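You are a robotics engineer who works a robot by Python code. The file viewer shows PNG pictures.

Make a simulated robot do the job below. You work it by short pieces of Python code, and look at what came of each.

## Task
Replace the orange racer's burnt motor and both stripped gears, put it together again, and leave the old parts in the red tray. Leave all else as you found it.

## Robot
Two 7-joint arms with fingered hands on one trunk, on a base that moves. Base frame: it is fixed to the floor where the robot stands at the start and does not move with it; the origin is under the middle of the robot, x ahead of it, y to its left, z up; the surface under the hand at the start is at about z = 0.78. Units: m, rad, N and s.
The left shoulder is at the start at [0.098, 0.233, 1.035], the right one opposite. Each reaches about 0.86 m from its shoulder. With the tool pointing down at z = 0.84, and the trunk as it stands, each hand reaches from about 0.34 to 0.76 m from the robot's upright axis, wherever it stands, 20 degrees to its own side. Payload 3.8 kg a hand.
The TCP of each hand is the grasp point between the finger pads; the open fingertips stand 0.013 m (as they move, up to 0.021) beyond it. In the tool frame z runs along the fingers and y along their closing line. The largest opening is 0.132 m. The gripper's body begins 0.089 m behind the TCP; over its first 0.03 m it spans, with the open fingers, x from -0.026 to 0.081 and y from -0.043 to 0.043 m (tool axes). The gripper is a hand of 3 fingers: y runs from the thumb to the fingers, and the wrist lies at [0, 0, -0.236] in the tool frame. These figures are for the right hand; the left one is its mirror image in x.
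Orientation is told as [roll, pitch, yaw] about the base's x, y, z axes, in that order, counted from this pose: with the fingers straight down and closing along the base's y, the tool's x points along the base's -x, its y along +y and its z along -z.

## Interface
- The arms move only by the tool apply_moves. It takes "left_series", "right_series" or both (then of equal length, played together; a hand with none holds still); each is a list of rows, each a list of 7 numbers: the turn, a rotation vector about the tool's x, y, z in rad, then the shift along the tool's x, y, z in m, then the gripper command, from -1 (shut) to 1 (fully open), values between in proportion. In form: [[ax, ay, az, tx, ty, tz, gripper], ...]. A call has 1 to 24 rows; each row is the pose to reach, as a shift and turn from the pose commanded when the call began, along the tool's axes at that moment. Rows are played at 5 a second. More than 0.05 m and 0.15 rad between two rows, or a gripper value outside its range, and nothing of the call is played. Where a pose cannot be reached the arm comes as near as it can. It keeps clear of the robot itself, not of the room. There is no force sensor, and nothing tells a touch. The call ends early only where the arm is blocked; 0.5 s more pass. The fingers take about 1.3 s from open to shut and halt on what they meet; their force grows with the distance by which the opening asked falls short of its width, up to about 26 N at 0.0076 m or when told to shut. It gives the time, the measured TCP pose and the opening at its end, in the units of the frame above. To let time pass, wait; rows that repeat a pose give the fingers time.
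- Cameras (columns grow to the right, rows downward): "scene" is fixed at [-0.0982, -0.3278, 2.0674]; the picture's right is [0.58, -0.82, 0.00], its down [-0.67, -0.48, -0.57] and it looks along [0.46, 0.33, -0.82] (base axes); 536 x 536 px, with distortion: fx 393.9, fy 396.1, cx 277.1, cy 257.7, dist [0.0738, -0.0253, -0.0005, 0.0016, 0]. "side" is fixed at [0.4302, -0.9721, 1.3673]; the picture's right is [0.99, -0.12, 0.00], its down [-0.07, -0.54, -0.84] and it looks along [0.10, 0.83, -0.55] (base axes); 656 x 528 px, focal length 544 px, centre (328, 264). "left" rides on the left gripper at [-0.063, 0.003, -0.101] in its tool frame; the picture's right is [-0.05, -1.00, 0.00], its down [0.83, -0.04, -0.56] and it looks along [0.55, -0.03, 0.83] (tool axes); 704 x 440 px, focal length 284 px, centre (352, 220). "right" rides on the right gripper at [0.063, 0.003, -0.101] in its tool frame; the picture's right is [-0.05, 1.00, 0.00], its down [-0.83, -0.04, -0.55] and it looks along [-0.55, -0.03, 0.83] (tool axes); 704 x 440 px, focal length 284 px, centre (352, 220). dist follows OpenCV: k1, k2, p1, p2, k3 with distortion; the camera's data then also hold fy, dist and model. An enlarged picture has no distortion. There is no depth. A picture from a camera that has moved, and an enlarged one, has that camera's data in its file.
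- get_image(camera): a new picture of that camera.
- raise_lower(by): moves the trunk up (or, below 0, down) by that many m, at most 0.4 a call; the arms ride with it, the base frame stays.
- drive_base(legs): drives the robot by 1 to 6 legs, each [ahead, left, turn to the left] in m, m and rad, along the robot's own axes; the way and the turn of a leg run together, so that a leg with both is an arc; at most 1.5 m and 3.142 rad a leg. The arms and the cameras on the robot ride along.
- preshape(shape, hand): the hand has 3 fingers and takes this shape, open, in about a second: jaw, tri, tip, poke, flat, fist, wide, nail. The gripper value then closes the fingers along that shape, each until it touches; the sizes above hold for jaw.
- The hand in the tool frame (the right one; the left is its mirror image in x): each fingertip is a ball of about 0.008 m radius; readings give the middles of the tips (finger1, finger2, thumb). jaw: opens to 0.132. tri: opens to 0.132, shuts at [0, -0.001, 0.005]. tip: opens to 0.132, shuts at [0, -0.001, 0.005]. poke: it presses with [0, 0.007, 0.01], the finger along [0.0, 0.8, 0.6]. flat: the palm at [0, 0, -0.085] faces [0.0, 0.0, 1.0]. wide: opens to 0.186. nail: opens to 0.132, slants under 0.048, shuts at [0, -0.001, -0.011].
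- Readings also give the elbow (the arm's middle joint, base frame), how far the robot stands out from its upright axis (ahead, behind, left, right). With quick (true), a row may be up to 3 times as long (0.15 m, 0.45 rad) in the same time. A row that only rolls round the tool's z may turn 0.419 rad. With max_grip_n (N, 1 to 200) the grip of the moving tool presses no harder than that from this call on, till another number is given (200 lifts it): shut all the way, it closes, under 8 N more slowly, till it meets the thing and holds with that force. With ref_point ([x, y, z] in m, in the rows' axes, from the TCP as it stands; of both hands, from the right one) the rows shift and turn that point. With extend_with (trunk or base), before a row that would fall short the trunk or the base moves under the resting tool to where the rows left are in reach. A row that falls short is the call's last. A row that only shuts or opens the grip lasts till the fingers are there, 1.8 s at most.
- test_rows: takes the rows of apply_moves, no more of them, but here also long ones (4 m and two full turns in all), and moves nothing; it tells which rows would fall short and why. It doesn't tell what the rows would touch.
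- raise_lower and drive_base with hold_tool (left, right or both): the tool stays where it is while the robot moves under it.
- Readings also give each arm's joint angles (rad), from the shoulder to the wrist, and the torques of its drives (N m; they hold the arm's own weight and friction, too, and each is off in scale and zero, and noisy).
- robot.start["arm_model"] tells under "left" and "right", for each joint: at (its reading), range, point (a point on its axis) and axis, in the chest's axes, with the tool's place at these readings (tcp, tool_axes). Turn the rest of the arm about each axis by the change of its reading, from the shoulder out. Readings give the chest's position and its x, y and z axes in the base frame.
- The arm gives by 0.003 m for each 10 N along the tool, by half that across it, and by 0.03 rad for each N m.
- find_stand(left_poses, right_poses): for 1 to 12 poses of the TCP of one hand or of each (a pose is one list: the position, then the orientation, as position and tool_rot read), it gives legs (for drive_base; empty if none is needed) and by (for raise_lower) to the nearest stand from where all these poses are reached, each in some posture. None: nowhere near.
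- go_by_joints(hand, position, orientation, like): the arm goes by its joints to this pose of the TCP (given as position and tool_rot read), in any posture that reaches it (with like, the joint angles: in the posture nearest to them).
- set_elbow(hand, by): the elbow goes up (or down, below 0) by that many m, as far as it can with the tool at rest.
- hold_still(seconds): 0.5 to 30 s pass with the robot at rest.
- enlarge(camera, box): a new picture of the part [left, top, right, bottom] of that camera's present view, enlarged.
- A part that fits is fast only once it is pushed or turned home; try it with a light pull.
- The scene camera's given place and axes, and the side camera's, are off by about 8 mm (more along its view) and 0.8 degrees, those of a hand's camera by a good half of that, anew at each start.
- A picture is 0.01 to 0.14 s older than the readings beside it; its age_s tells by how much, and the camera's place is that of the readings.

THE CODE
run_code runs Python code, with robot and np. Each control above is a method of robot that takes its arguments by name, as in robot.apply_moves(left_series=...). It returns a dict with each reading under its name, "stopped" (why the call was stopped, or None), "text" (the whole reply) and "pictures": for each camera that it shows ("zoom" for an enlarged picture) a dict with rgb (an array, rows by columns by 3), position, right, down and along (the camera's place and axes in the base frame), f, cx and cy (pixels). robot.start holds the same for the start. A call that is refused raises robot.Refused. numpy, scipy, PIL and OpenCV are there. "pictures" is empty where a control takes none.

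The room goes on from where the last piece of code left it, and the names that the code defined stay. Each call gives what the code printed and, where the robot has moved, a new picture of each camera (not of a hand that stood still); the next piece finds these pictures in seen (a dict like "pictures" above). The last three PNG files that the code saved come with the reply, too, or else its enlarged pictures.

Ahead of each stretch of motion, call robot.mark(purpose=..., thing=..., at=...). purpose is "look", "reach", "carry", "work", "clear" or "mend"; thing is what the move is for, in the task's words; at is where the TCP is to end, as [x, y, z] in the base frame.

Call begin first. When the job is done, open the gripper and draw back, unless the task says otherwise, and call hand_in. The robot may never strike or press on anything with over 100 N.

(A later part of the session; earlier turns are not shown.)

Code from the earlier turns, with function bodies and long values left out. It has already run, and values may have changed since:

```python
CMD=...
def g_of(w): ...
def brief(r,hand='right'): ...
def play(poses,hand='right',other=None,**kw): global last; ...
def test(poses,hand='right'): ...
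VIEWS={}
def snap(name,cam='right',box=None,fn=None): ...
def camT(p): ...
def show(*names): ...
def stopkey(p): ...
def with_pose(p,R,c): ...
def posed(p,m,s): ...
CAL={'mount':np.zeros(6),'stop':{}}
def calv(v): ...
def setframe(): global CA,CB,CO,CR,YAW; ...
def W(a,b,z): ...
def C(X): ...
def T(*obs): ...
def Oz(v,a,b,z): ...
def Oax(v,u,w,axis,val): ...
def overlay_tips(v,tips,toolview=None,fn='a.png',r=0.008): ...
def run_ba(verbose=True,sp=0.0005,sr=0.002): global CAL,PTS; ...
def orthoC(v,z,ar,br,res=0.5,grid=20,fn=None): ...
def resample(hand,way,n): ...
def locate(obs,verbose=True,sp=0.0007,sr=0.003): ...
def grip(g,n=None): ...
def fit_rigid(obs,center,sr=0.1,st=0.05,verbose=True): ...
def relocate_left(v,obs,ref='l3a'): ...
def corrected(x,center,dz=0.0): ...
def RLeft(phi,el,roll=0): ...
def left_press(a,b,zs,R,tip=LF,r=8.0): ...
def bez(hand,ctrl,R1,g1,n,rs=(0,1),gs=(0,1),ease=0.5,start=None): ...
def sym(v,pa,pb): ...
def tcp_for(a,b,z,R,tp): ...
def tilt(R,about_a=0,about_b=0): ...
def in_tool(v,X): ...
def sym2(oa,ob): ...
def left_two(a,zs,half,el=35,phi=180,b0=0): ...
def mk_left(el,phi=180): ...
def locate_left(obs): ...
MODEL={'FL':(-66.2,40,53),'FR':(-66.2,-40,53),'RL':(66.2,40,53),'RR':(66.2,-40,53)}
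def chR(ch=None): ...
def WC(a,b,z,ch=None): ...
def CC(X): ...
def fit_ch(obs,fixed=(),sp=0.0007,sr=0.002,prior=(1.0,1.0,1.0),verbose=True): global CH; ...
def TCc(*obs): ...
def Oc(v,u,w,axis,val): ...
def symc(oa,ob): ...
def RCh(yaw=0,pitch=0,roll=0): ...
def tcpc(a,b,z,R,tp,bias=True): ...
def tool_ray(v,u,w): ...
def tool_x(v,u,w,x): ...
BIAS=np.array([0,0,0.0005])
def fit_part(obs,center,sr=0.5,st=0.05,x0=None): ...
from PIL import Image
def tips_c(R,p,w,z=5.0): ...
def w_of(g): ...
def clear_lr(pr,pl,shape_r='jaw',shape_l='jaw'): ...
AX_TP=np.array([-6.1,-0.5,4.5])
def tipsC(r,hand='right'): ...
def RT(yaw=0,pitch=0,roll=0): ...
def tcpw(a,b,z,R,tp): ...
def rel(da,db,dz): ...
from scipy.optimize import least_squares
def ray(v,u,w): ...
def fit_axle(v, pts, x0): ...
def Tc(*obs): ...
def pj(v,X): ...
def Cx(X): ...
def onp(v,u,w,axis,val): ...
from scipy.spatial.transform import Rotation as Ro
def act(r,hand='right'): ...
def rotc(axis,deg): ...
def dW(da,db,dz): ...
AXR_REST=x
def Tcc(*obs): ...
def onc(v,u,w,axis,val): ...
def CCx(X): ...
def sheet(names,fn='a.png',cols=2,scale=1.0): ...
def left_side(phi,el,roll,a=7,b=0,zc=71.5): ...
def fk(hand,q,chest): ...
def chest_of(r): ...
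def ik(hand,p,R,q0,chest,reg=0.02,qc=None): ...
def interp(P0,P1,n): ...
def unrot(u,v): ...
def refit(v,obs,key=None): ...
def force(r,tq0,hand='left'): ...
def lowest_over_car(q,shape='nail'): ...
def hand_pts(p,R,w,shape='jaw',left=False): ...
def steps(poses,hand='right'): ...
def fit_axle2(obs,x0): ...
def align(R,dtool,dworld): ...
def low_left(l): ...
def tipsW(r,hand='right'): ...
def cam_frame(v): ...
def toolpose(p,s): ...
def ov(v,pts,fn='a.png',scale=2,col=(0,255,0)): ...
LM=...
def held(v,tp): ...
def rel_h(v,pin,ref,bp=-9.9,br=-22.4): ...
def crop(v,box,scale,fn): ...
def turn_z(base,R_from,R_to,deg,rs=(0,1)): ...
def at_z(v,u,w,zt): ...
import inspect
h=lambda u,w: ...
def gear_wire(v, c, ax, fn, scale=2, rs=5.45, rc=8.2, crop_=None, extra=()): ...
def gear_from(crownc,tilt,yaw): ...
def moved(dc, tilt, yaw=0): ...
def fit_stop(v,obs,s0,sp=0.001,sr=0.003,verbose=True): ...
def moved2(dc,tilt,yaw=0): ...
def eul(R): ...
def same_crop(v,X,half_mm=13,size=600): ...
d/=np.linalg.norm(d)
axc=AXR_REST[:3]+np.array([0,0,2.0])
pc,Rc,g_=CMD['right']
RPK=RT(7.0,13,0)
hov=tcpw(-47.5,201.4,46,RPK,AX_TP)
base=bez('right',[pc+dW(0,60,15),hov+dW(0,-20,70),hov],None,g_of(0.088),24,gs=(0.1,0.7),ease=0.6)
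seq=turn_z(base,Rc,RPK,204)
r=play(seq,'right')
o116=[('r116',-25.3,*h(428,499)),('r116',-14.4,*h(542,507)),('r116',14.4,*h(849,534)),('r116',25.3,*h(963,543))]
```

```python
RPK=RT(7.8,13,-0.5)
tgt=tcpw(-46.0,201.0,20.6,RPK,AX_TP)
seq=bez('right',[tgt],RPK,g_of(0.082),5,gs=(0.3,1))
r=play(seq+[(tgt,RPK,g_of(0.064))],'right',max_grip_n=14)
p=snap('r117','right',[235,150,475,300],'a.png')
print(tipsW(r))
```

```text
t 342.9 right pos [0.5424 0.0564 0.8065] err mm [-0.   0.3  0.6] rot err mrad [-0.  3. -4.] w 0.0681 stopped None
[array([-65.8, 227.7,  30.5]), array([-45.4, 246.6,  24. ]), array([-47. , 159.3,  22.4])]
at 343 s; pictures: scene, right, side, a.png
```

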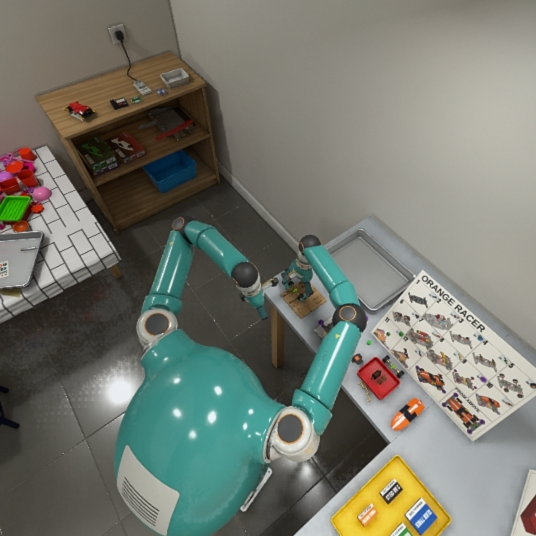

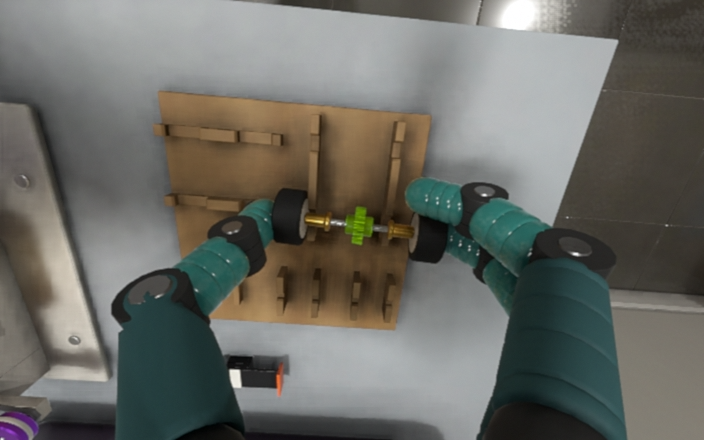

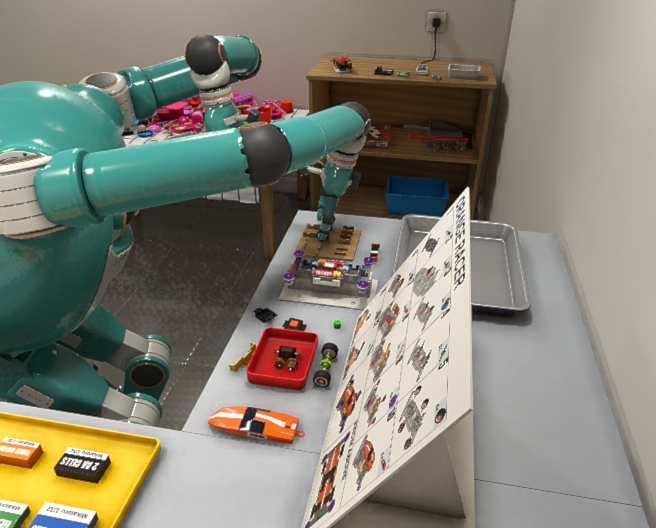

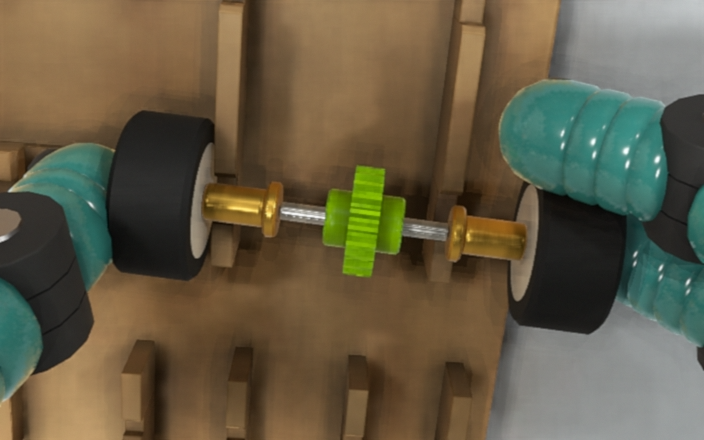

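```python
pc,Rc,g_=CMD['right']
RH=RCh(7.8,22,0)
hov=tcpc(42.5,-2.5,76,RH,AX_TP)
seq=bez('right',[pc+dW(0,0,60),pc+dW(10,-20,95),hov+dW(-5,30,45),hov],RH,None,16,rs=(0.2,0.9),ease=0.7)
print(steps(seq,'right')); test(seq,'right')
print([tuple(float(x) for x in np.round(C(q[0]+q[1]@np.array(AX_TP)/1000))) for q in seq])
```

```text
(np.float64(0.0232337007530855), np.float64(0.014053361718372974))
every row is in reach
right fingertips at the last pose, as now bent (base frame): [[0.561, -0.134, 0.869], [0.585, -0.122, 0.859], [0.558, -0.205, 0.857]]
[(-46.0, 201.0, 28.0), (-46.0, 200.0, 39.0), (-44.0, 197.0, 53.0), (-40.0, 189.0, 68.0), (-34.0, 176.0, 82.0), (-26.0, 159.0, 92.0), (-17.0, 140.0, 99.0), (-7.0, 119.0, 103.0), (2.0, 98.0, 105.0), (12.0, 78.0, 104.0), (20.0, 58.0, 103.0), (28.0, 40.0, 99.0), (34.0, 24.0, 94.0), (39.0, 12.0, 88.0), (42.0, 3.0, 81.0), (43.0, -1.0, 76.0)]
at 343 s; pictures: scene, side
```

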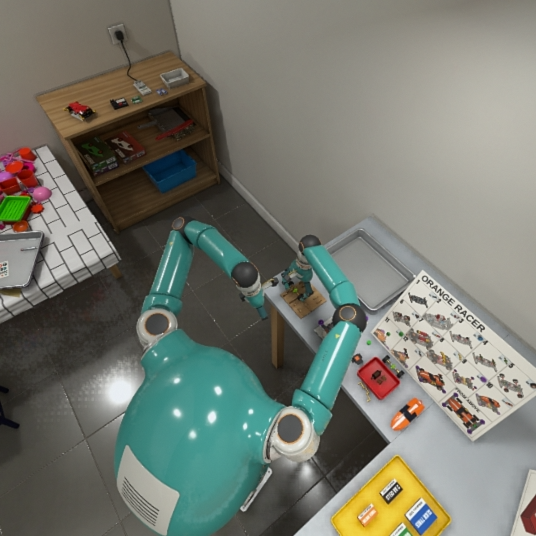

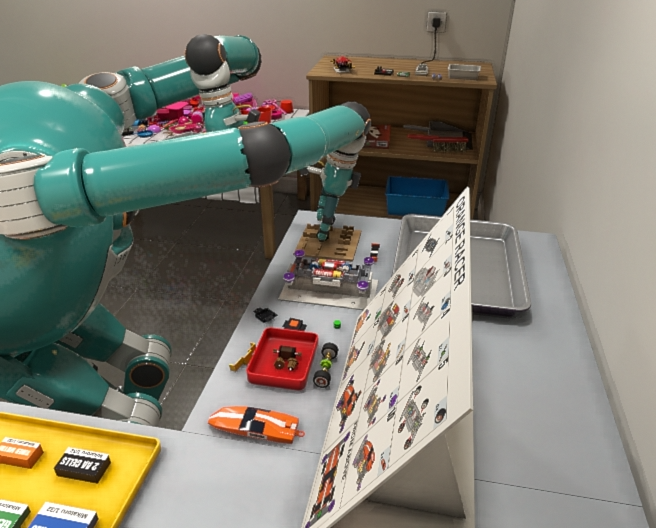

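```python
robot.mark(purpose='carry',thing='rear axle',at=list(hov+dW(0,0,-26)))
r=play(seq,'right')
p=snap('r118','right',[235,130,475,280],None)
ov('r118',[WC(*q) for q in LM]+[WC(*MODEL['RL']),WC(*MODEL['RR']),WC(61,0,66.8)],'a.png')
p=snap('s118','side',[320,235,385,287],'b.png')
print(tipsC(r))
```

```text
t 346.5 right pos [ 0.5667 -0.1638  0.8633] err mm [-0.5  0.2  1.3] rot err mrad [ 1.  1. -3.] w 0.0672 stopped None
[array([24.2, 25.4, 89.6]), array([43.6, 43.2, 81.1]), array([ 41.4, -44.5,  78.2])]
at 346 s; pictures: scene, right, side, a.png, b.png
```

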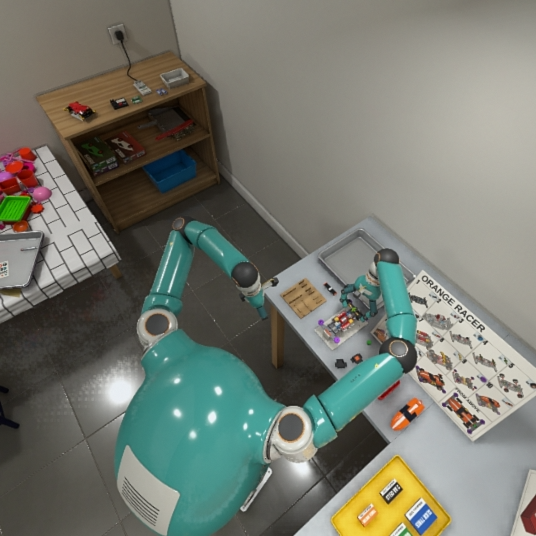

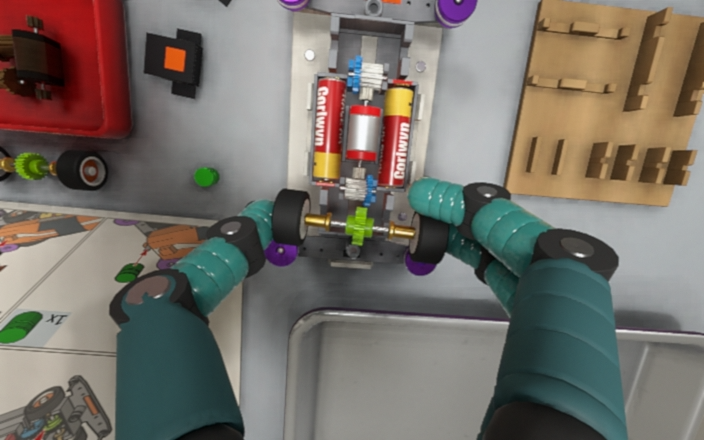

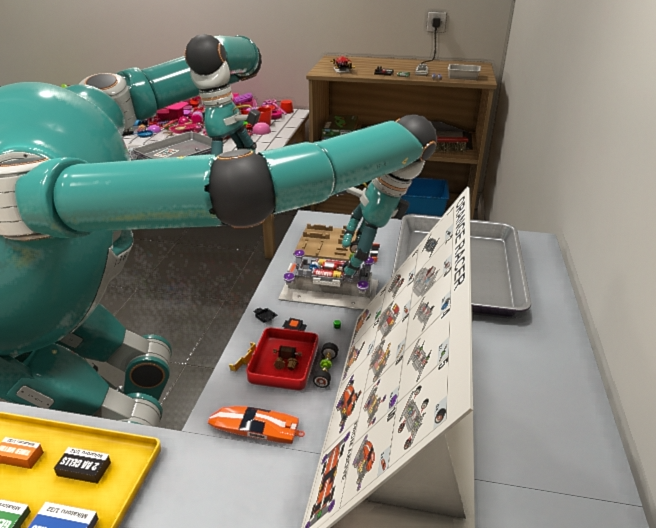

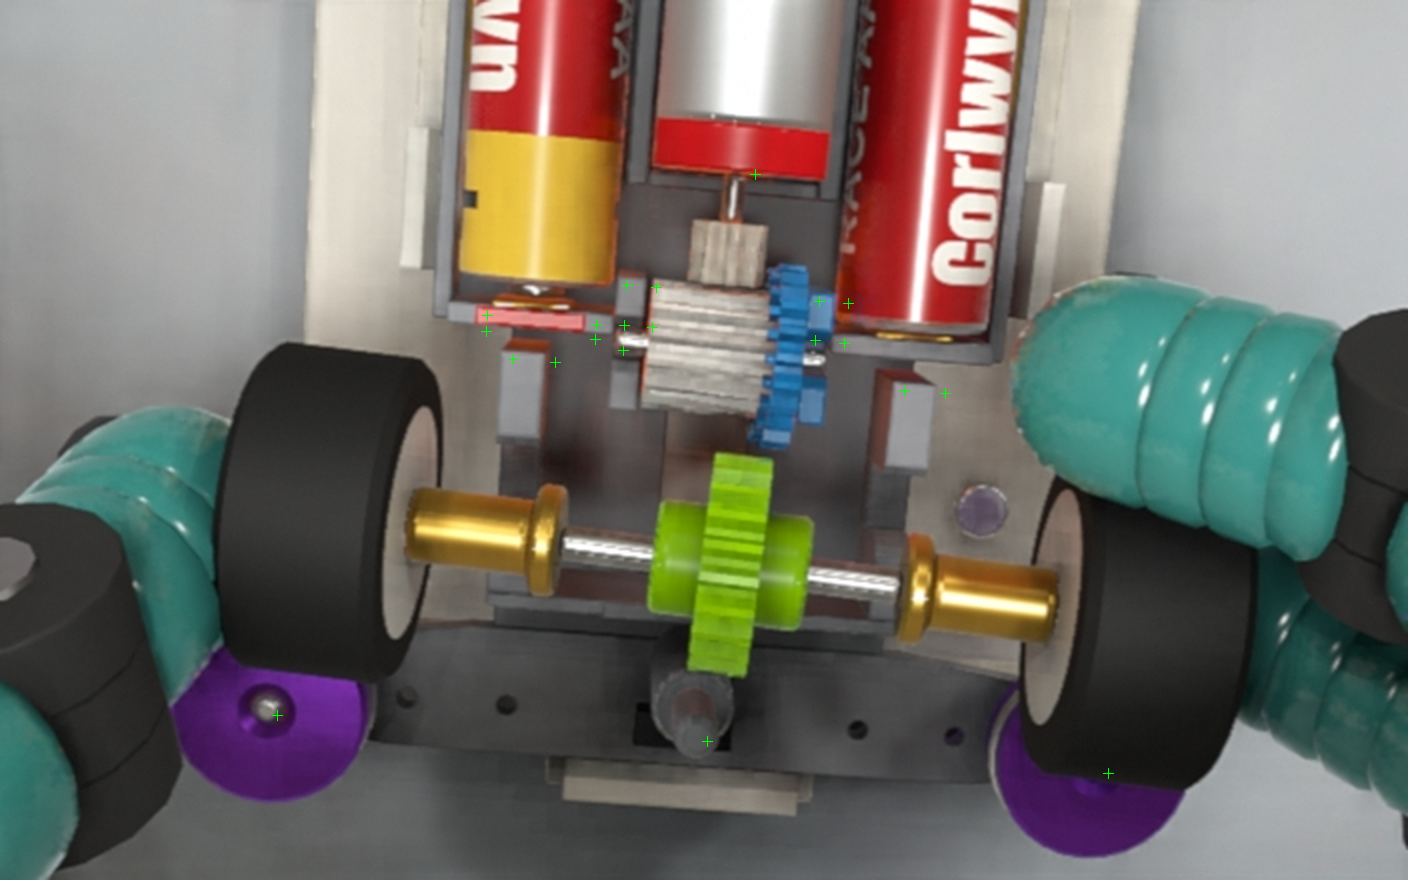

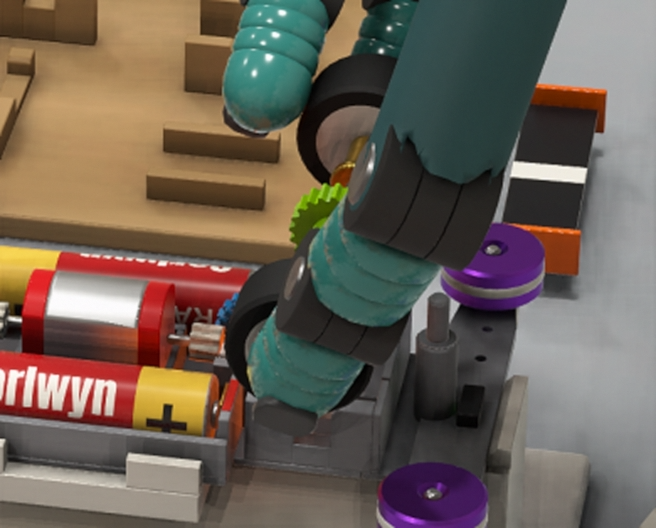

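```python
obs=[('r118',m,*h(u,w)) for m,u,w in [('RR',268,708),((61,0,66.8),697,737),((67,-27,43.3),405,697),((67,-18,43.3),506,705),((67,18,43.3),857,730),((67,27,43.3),954,737),((26.9,-22.4,53),478,308),((28.3,-22.4,53),477,323),((28.3,-12.6,53),585,331),((26.9,-12.6,53),586,315),((30.6,-19.8,53.5),502,351),((30.6,-16,53.5),545,354),((30.6,16,53.5),893,382),((30.6,19.8,53.5),935,385)]]
obs+=[('s118','RR',433,493),('s118','RL',493,249)]
fit_ch(obs,[('r118','scrRL',*h(982,511))])
def fit_axc(obs,x0):
    def res(x_):
        d=np.array([x_[3],1,x_[4]]); d/=np.linalg.norm(d)
        return np.concatenate([(pj(v_,WC(*(x_[:3]+d*s)))[0]-[u,w])*(1 if v_[0]=='r' else 0.5) for v_,s,u,w in obs])
    s=least_squares(res,np.array(list(x0)+[0,0],float),x_scale=[1,1,1,.01,.01]); print(np.round(s.x,3),np.round(s.fun,1)); return s.x
def axle_wire(v,x_,fn,scale=2):
    from PIL import ImageDraw
    ax=np.array([x_[3],1,x_[4]]); ax/=np.linalg.norm(ax); e1=np.cross(ax,[0,0,1]); e1/=np.linalg.norm(e1); e2=np.cross(ax,e1)
    im=Image.fromarray(VIEWS[v]['rgb']); im=im.resize((im.size[0]*scale,im.size[1]*scale),Image.LANCZOS); dr=ImageDraw.Draw(im)
    for s_,r_,col in [(s*k,r_,col) for k in(-1,1) for s,r_,col in[(25.3,2.8,(0,255,0)),(25.3,9,(0,255,0)),(14.4,4.2,(0,255,255)),(2.2,8.3,(255,0,255)),(26.5,12.5,(255,255,0)),(37,12.5,(255,255,0))]]:
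        P_=[(pj(v,WC(*(np.array(x_[:3])+ax*s_+r_*(np.cos(t)*e1+np.sin(t)*e2))))[0]+0.5)*scale for t in np.linspace(0,2*np.pi,49)]
        dr.line([tuple(q) for q in P_],fill=col)
    im.save(fn)
xa=fit_axc([('r118',-25.3,*h(409,522)),('r118',-14.4,*h(546,540)),('r118',0,*h(731,564)),('r118',14.4,*h(917,587)),('r118',25.3,*h(1054,607)),('s118',25.3,357,146)],(42,0,76))
axle_wire('r118',xa,'a.png'); axle_wire('s118',xa,'b.png')
```

```text
chassis [ 0.04  0.09 -0.12] res [-2.  0. -1. -1.  5. -1. -1. -1.  1. -0. -4. -1. -1. -1. -1. -0. -1.  0. -0.  1.  0. -0. -0.  0.  1.  1.  1.  1.  0. -2.  0. -1.  3.  0.]
  right rot mrad [ 1.6  0.8 -0.5] shift [ 0.49 -0.07 -0.66]
[42.804  0.685 78.569  0.029  0.088] [-0.2  0.2  0.3 -0.  -0.4 -0.4 -0.9 -0.1  1.1 -1.2  3.5 -0.6]
at 346 s; pictures: a.png, b.png
```

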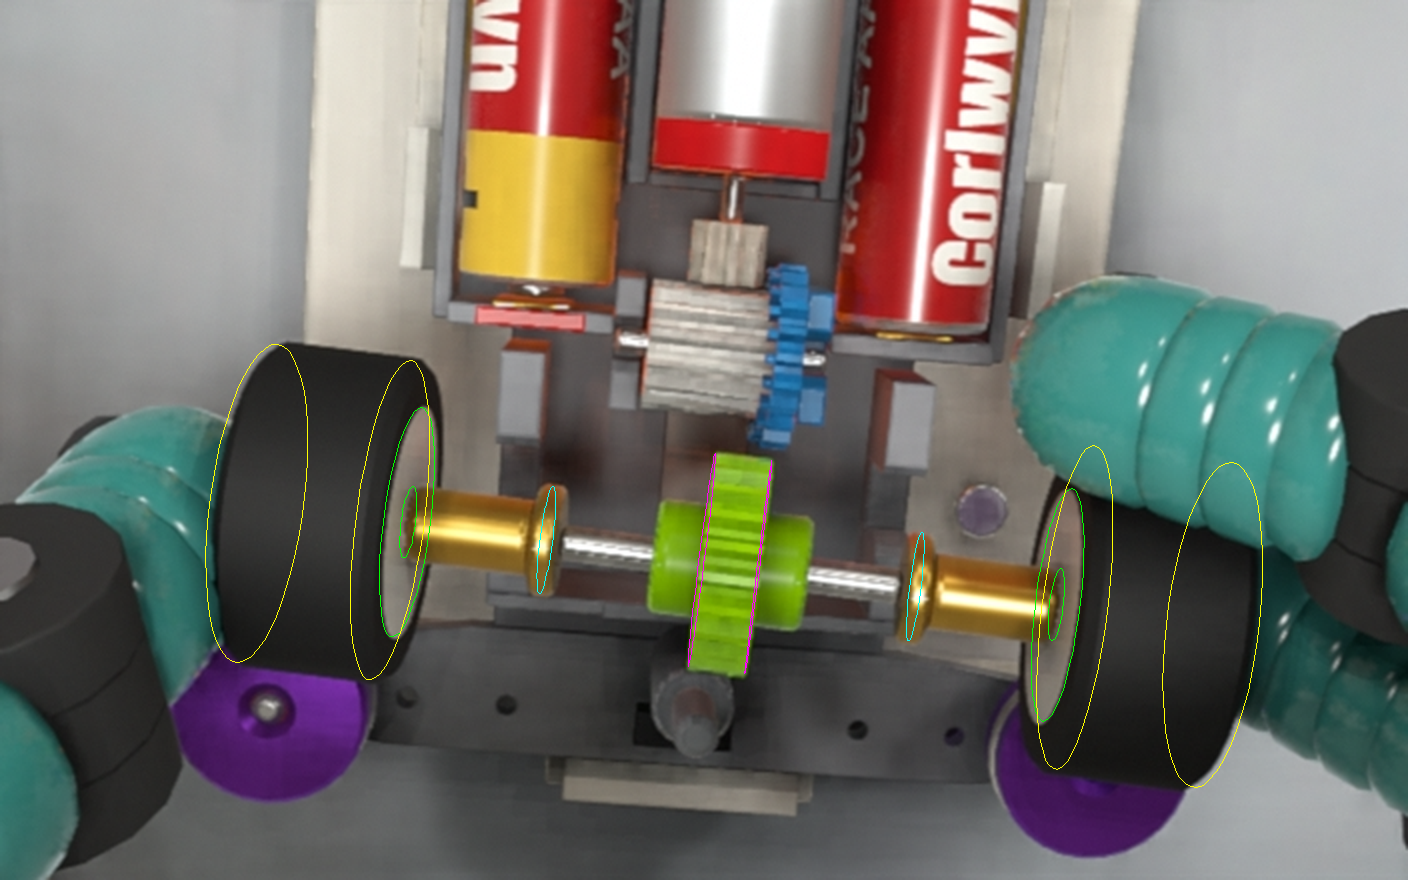

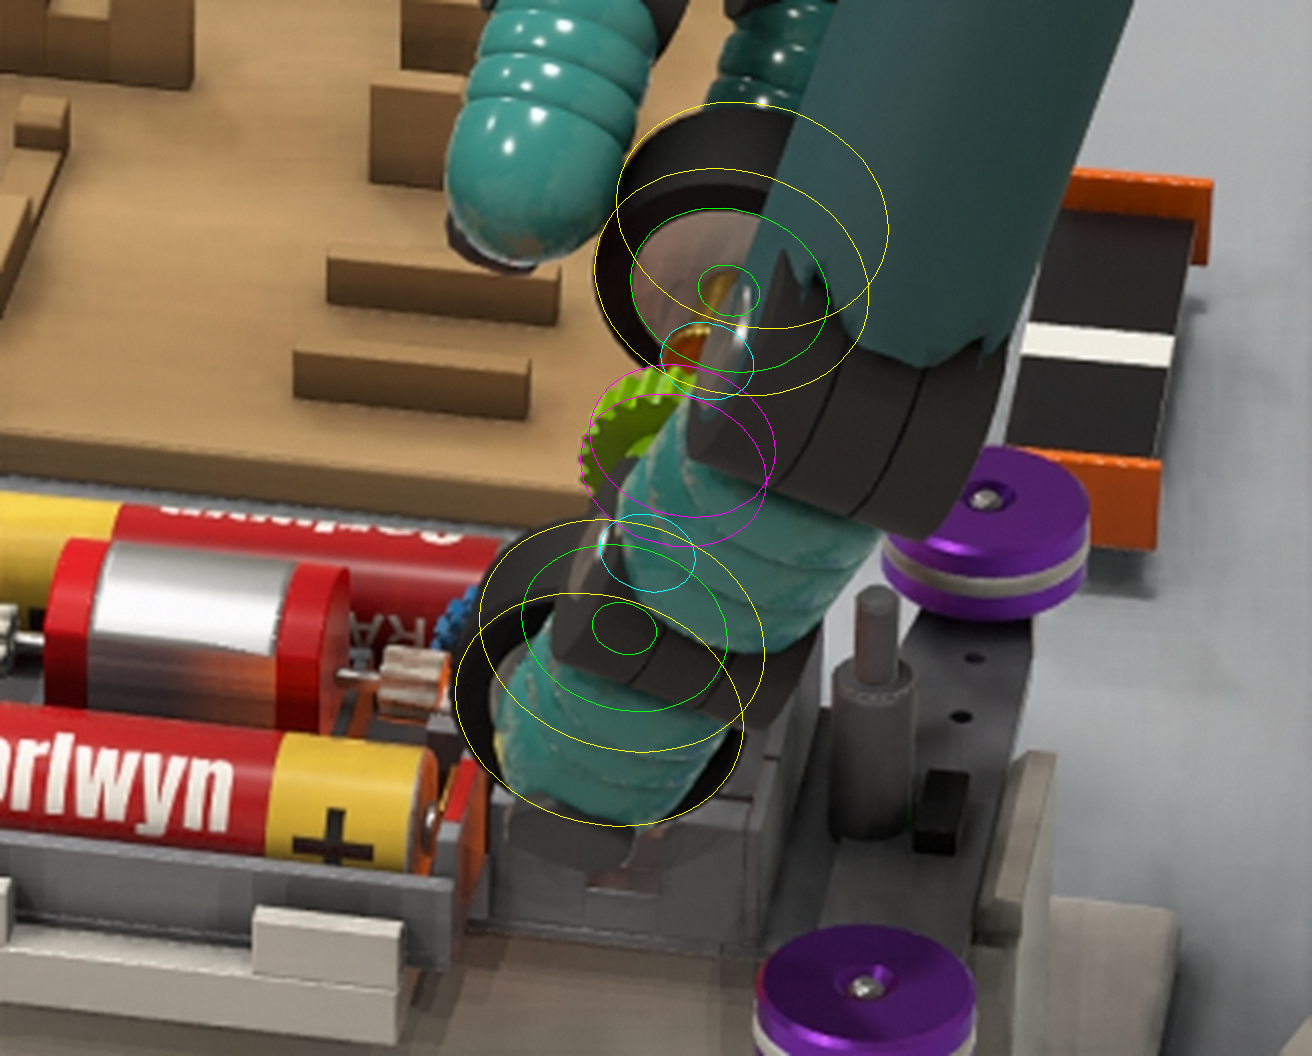

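```python
def rigid(pose,piv,dc,rot_a=0,rot_b=0,rot_z=0):
    """turn the commanded pose about the chassis point piv (first about a, then z, then b) and shift it by dc (chassis mm)"""
    pc_,Rc_,g__=pose; M=chR(); Q=M@Ro.from_euler('y',rot_b,degrees=True).as_matrix()@Ro.from_euler('z',rot_z,degrees=True).as_matrix()@Ro.from_euler('x',rot_a,degrees=True).as_matrix()@M.T
    P_=WC(*piv); return (P_+Q@(pc_-P_)+M@np.array(dc,float)/1000,Q@Rc_,g__)
q=rigid(CMD['right'],xa[:3],np.array([42.5,-0.2,59.5])-xa[:3],rot_a=-5.0,rot_z=1.65,rot_b=8)
print(eul(q[1]))
seq=bez('right',[q[0]+dW(0,0,12),q[0]],q[1],None,5,rs=(0,0.7))
test(seq,'right')
pt,Rt=toolpose(VIEWS['r118'],CAL['stop'][stopkey(VIEWS['r118'])]); AXC_T=Rt.T@(WC(*xa[:3])-pt)*1000; d_=np.array([xa[3],1,xa[4]]); AXD_T=Rt.T@(chR()@d_/np.linalg.norm(d_)); print(AXC_T,AXD_T)
r=play(seq,'right')
p=snap('r119','right',[235,130,475,280],None); CAL['stop'][stopkey(p)]=CAL['stop'][stopkey(VIEWS['r118'])].copy()
ov('r119',[WC(*q) for q in LM]+[WC(*MODEL['RL']),WC(*MODEL['RR']),WC(61,0,66.8)]+[WC(42.5,s,59.5) for s in(-25.3,-14.4,14.4,25.3)],'a.png')
p=snap('s119','side',[320,235,385,287],None)
axle_wire('s119',[42.5,-0.2,59.5,0,0],'b.png')
print(tipsC(r))
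```

```text
[10.8 29.8 -6.2]
every row is in reach
right fingertips at the last pose, as now bent (base frame): [[0.561, -0.133, 0.851], [0.583, -0.123, 0.838], [0.559, -0.206, 0.841]]
[-4.6801  1.8902  1.1826] [-0.1336  0.9868 -0.0919]
t 347.8 right pos [ 0.5674 -0.1643  0.8445] err mm [0.1 0.5 0.9] rot err mrad [ 0. -5. -1.] w 0.0672 stopped None
Traceback (most recent call last):
  File "code247", line 14, in <module>
    axle_wire('s119',[42.5,-0.2,59.5,0,0],'b.png')
    ~~~~~~~~~^^^^^^^^^^^^^^^^^^^^^^^^^^^^^^^^^^^^^
  File "code246", line 11, in axle_wire
    ax=np.array([x_[3],1,x_[4]]); ax/=np.linalg.norm(ax); e1=np.cross(ax,[0,0,1]); e1/=np.linalg.norm(e1); e2=np.cross(ax,e1)
                                  ^^^^^^^^^^^^^^^^^^^^^^
numpy._core._exceptions._UFuncOutputCastingError: Cannot cast ufunc 'divide' output from dtype('float64') to dtype('int64') with casting rule 'same_kind'
at 348 s; pictures: scene, right, side, a.png
```

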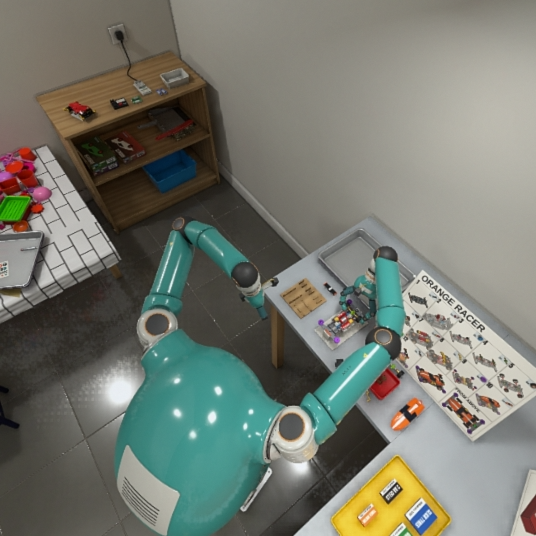

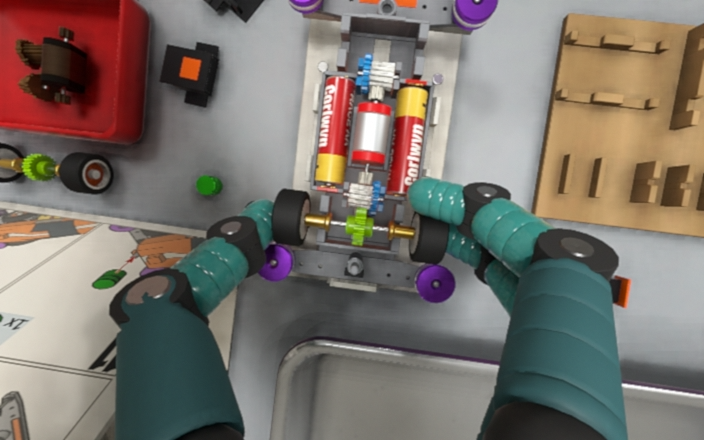

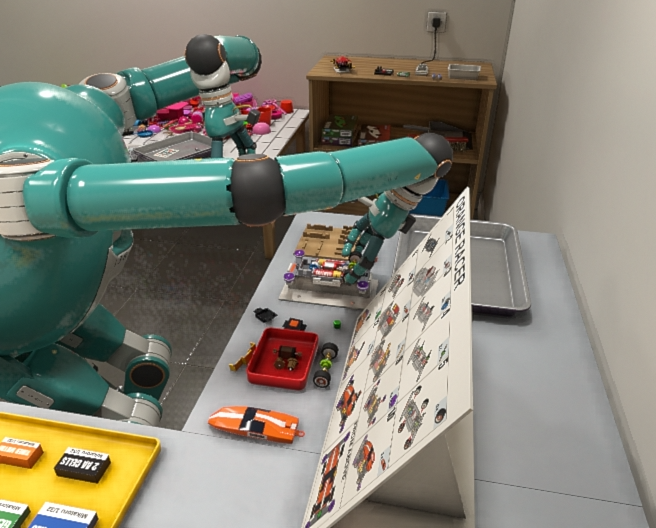

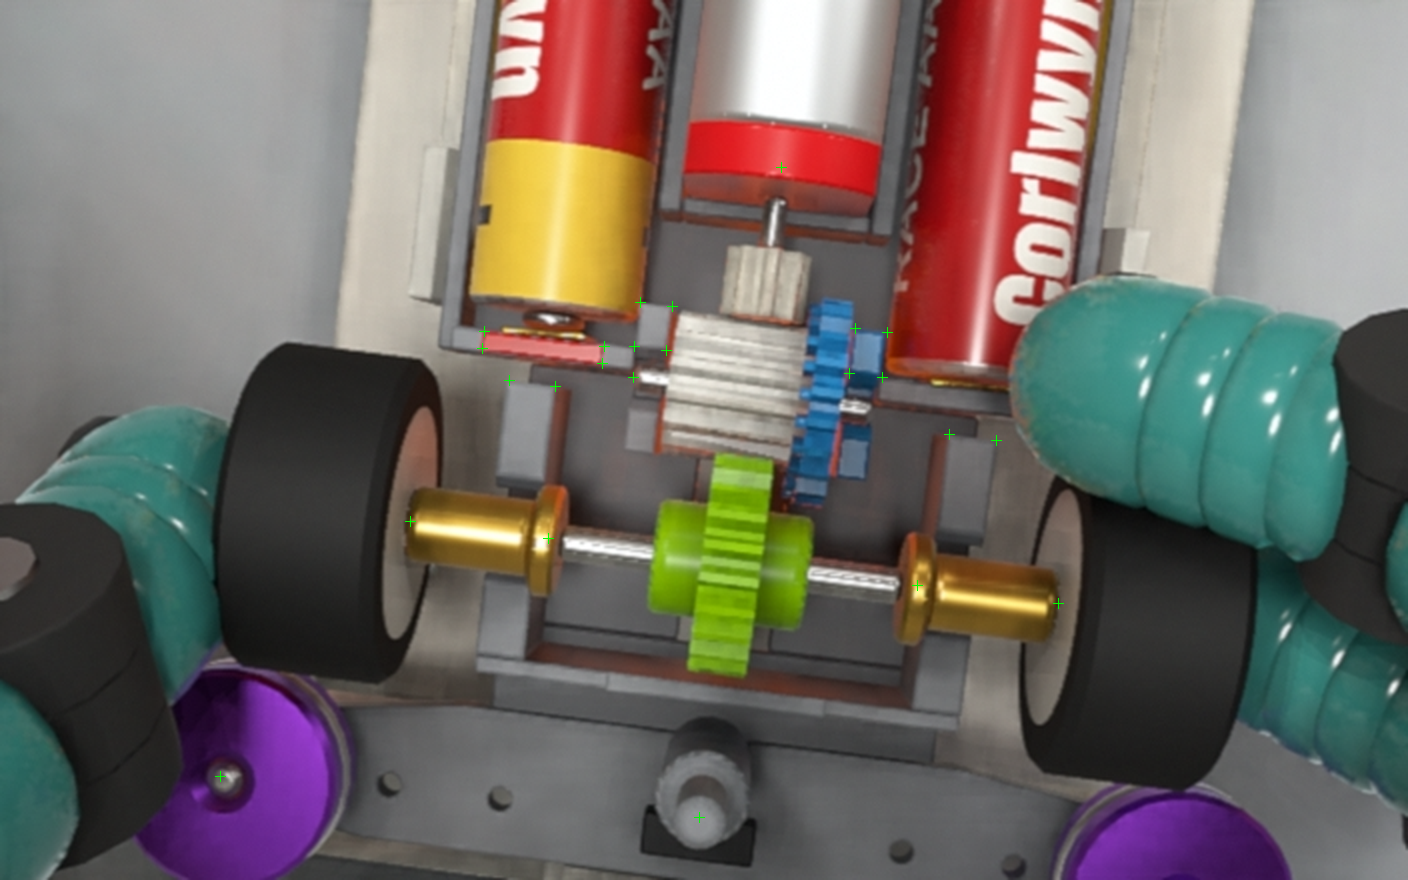

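```python
pc,Rc,g_=CMD['right']; r0_=r
D=lambda da,db,dz: chR()@np.array([da,db,dz],float)/1000
seq=[(pc+D(0,0.1,-z),Rc,g_) for z in (2.5,5,7,9,10.5)]
r=play(seq,'right')
print(force(r,np.array(r0_['right_joint torques']),'right'))
p=snap('r120','right',[235,130,475,280],None); CAL['stop'][stopkey(p)]=CAL['stop'][stopkey(VIEWS['r118'])].copy()
ov('r120',[WC(*q) for q in LM]+[WC(*MODEL['RL']),WC(*MODEL['RR']),WC(61,0,66.8)]+[WC(42.3,s,49.7) for s in(-25.3,-14.4,14.4,25.3)],'a.png')
p=snap('s120','side',[320,245,385,297],None)
axle_wire('s120',[42.3,0,49.7,0.,0.],'b.png')
print(tipsC(r))
```

```text
t 349.1 right pos [ 0.5671 -0.164   0.835 ] err mm [-0.2  0.7  1.9] rot err mrad [ 1. -6.  0.] w 0.0672 stopped None
[ 1.1  1.1 -1.9]
[array([24.4, 26.3, 60.8]), array([41.7, 44. , 48.4]), array([ 43.4, -43.6,  52.8])]
at 349 s; pictures: scene, right, side, a.png, b.png
```

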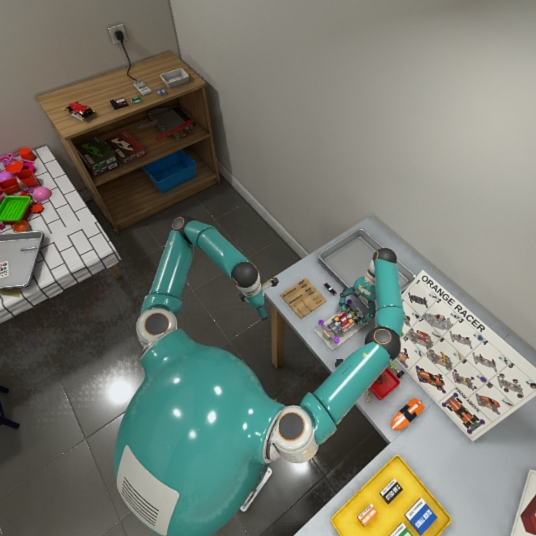

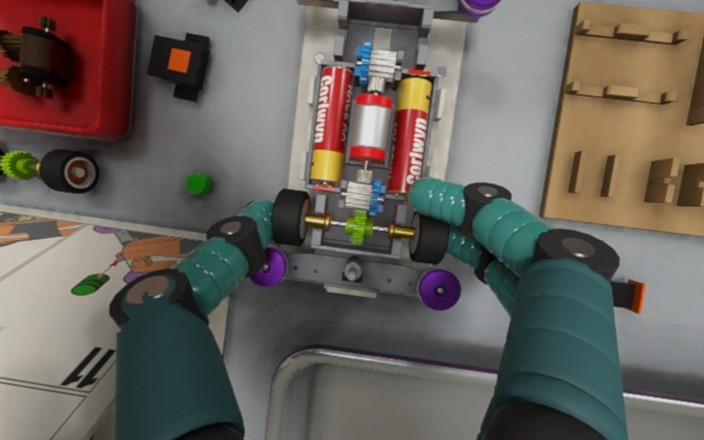

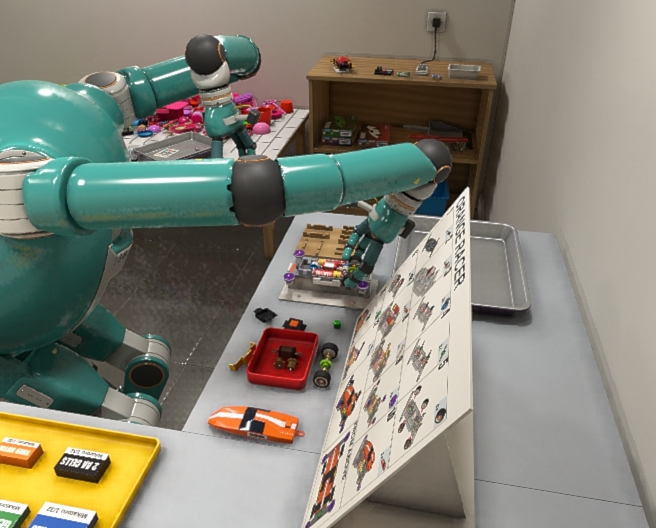

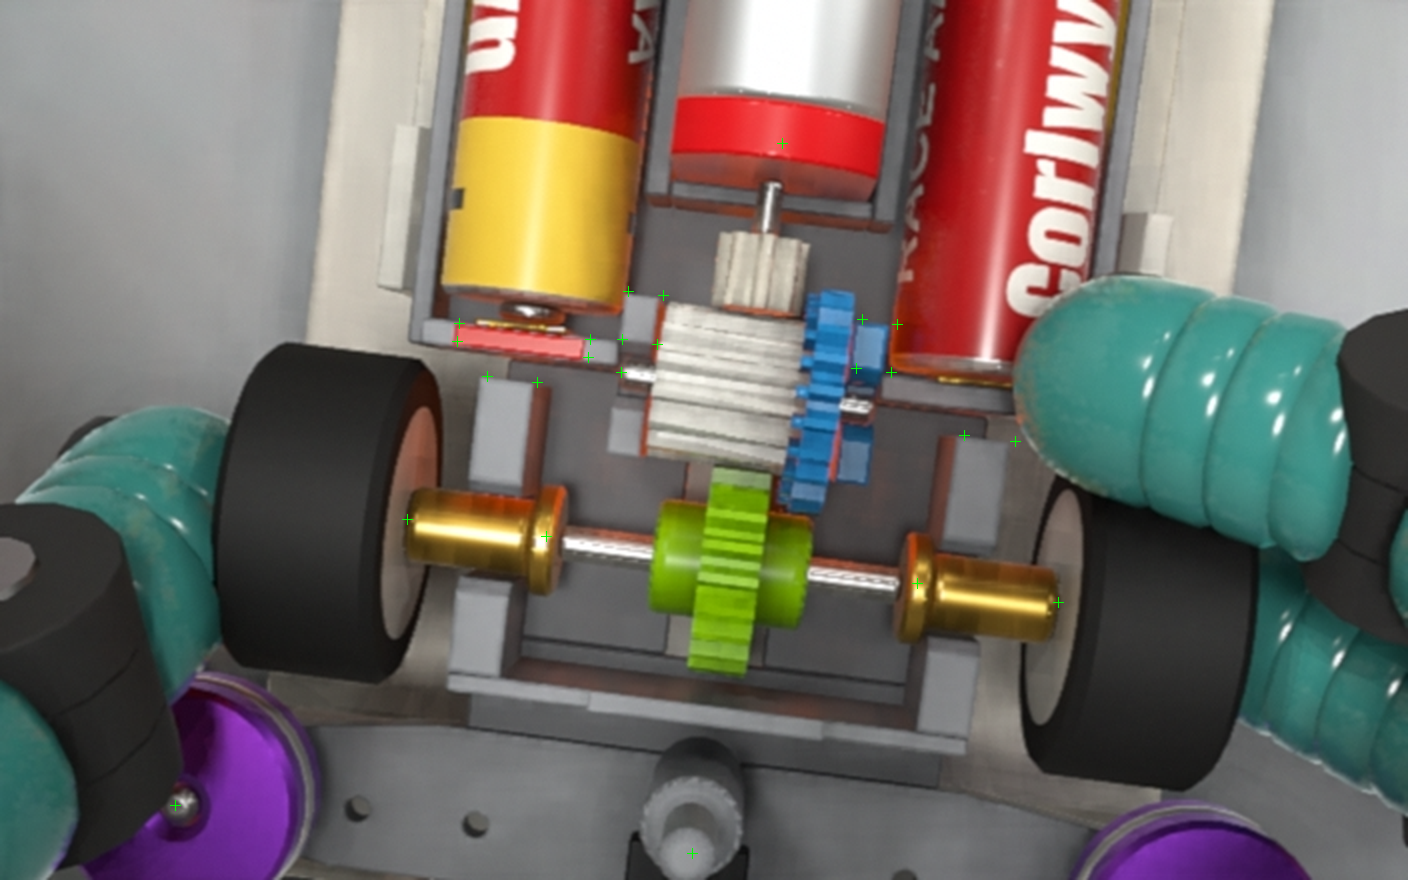

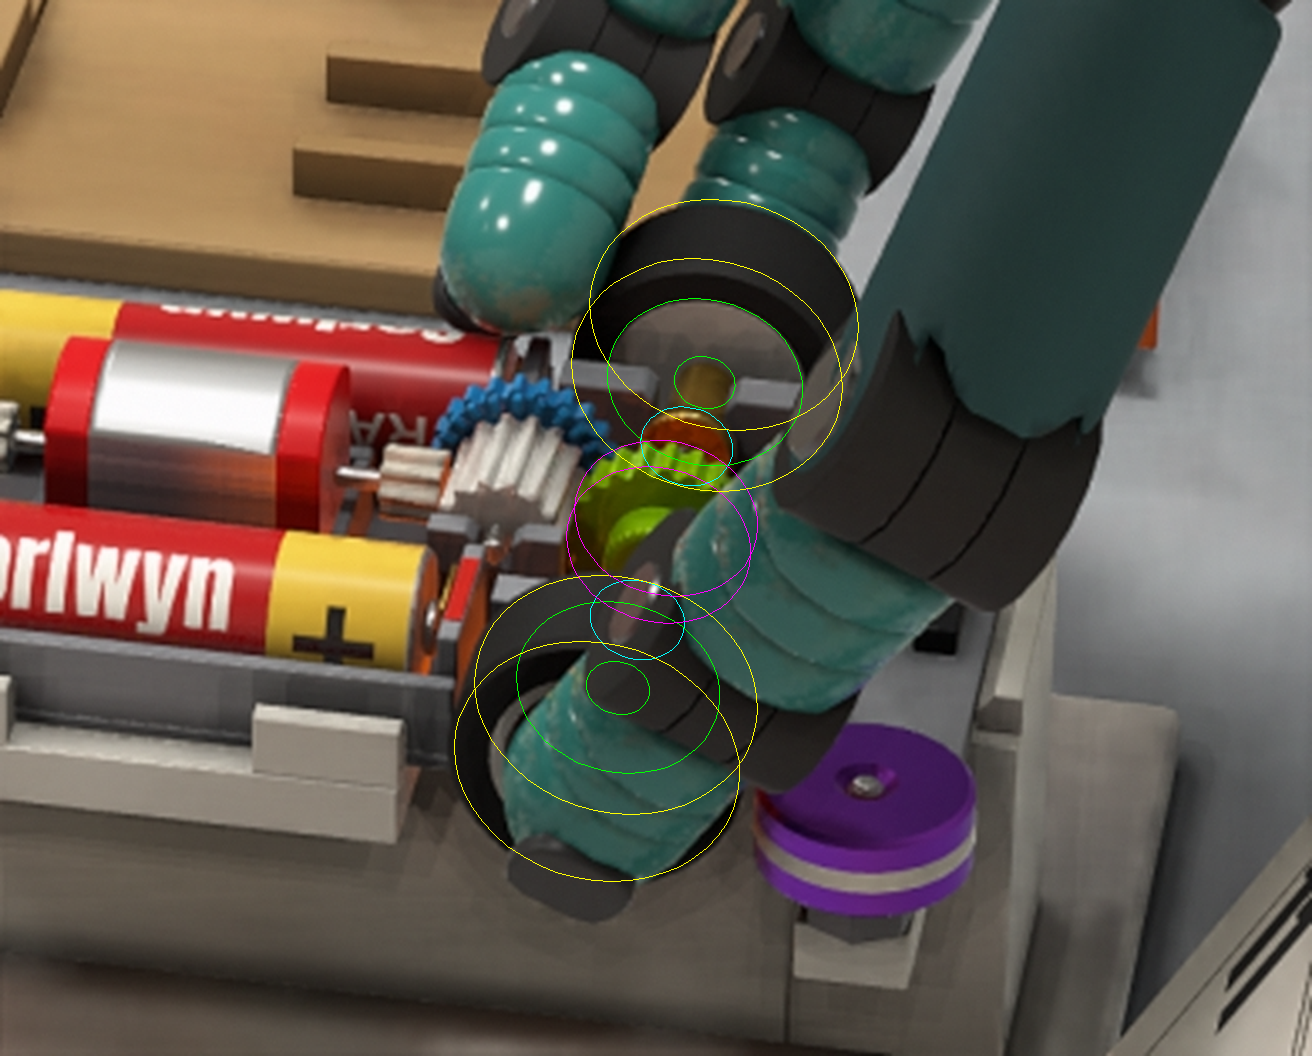

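```python
pc,Rc,g_=CMD['right']; SEAT_R=pc.copy()
robot.mark(purpose='work',thing='rear axle, pressed home and tried',at=list(pc))
r=play([(pc+D(0,0,-z),Rc,g_) for z in (2,4,5.5)],'right')
print(force(r,np.array(r0_['right_joint torques']),'right'), tipsC(r))
p=snap('r121','right',[235,130,475,280],None); p=snap('s121','side',[320,245,385,297],None)
r=play([(pc+D(0,0,-z),Rc,g_) for z in (2,-1,-3.5)],'right')
print(force(r,np.array(r0_['right_joint torques']),'right'), tipsC(r))
p=snap('r122','right',[235,130,475,280],None); p=snap('s122','side',[320,245,385,297],None)
im=Image.new('RGB',(1968,528)); [im.paste(Image.fromarray(VIEWS[k]['rgb']),(656*i,0)) for i,k in enumerate(['s120','s121','s122'])]; im.save('a.png')
im=Image.new('RGB',(1408,440)); [im.paste(Image.fromarray(VIEWS[k]['rgb']),(704*i,0)) for i,k in enumerate(['r121','r122'])]; im.save('b.png')
```

```text
t 350.1 right pos [ 0.5663 -0.1651  0.8337] err mm [-1.  -0.4  6.1] rot err mrad [ 4. -1.  2.] w 0.0672 stopped None
[ 1.   1.2 -8.8] [array([24.3, 24.1, 61. ]), array([41.3, 41.1, 47. ]), array([ 43. , -44.9,  51.4])]
t 351.1 right pos [ 0.5679 -0.1644  0.8377] err mm [0.6 0.3 1.1] rot err mrad [-1. -1. -0.] w 0.0674 stopped None
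[0.9 0.9 0.2] [array([25.6, 25.3, 64.8]), array([42.2, 42.7, 50.5]), array([ 44.2, -43.8,  55.6])]
at 351 s; pictures: scene, right, side, a.png, b.png
```

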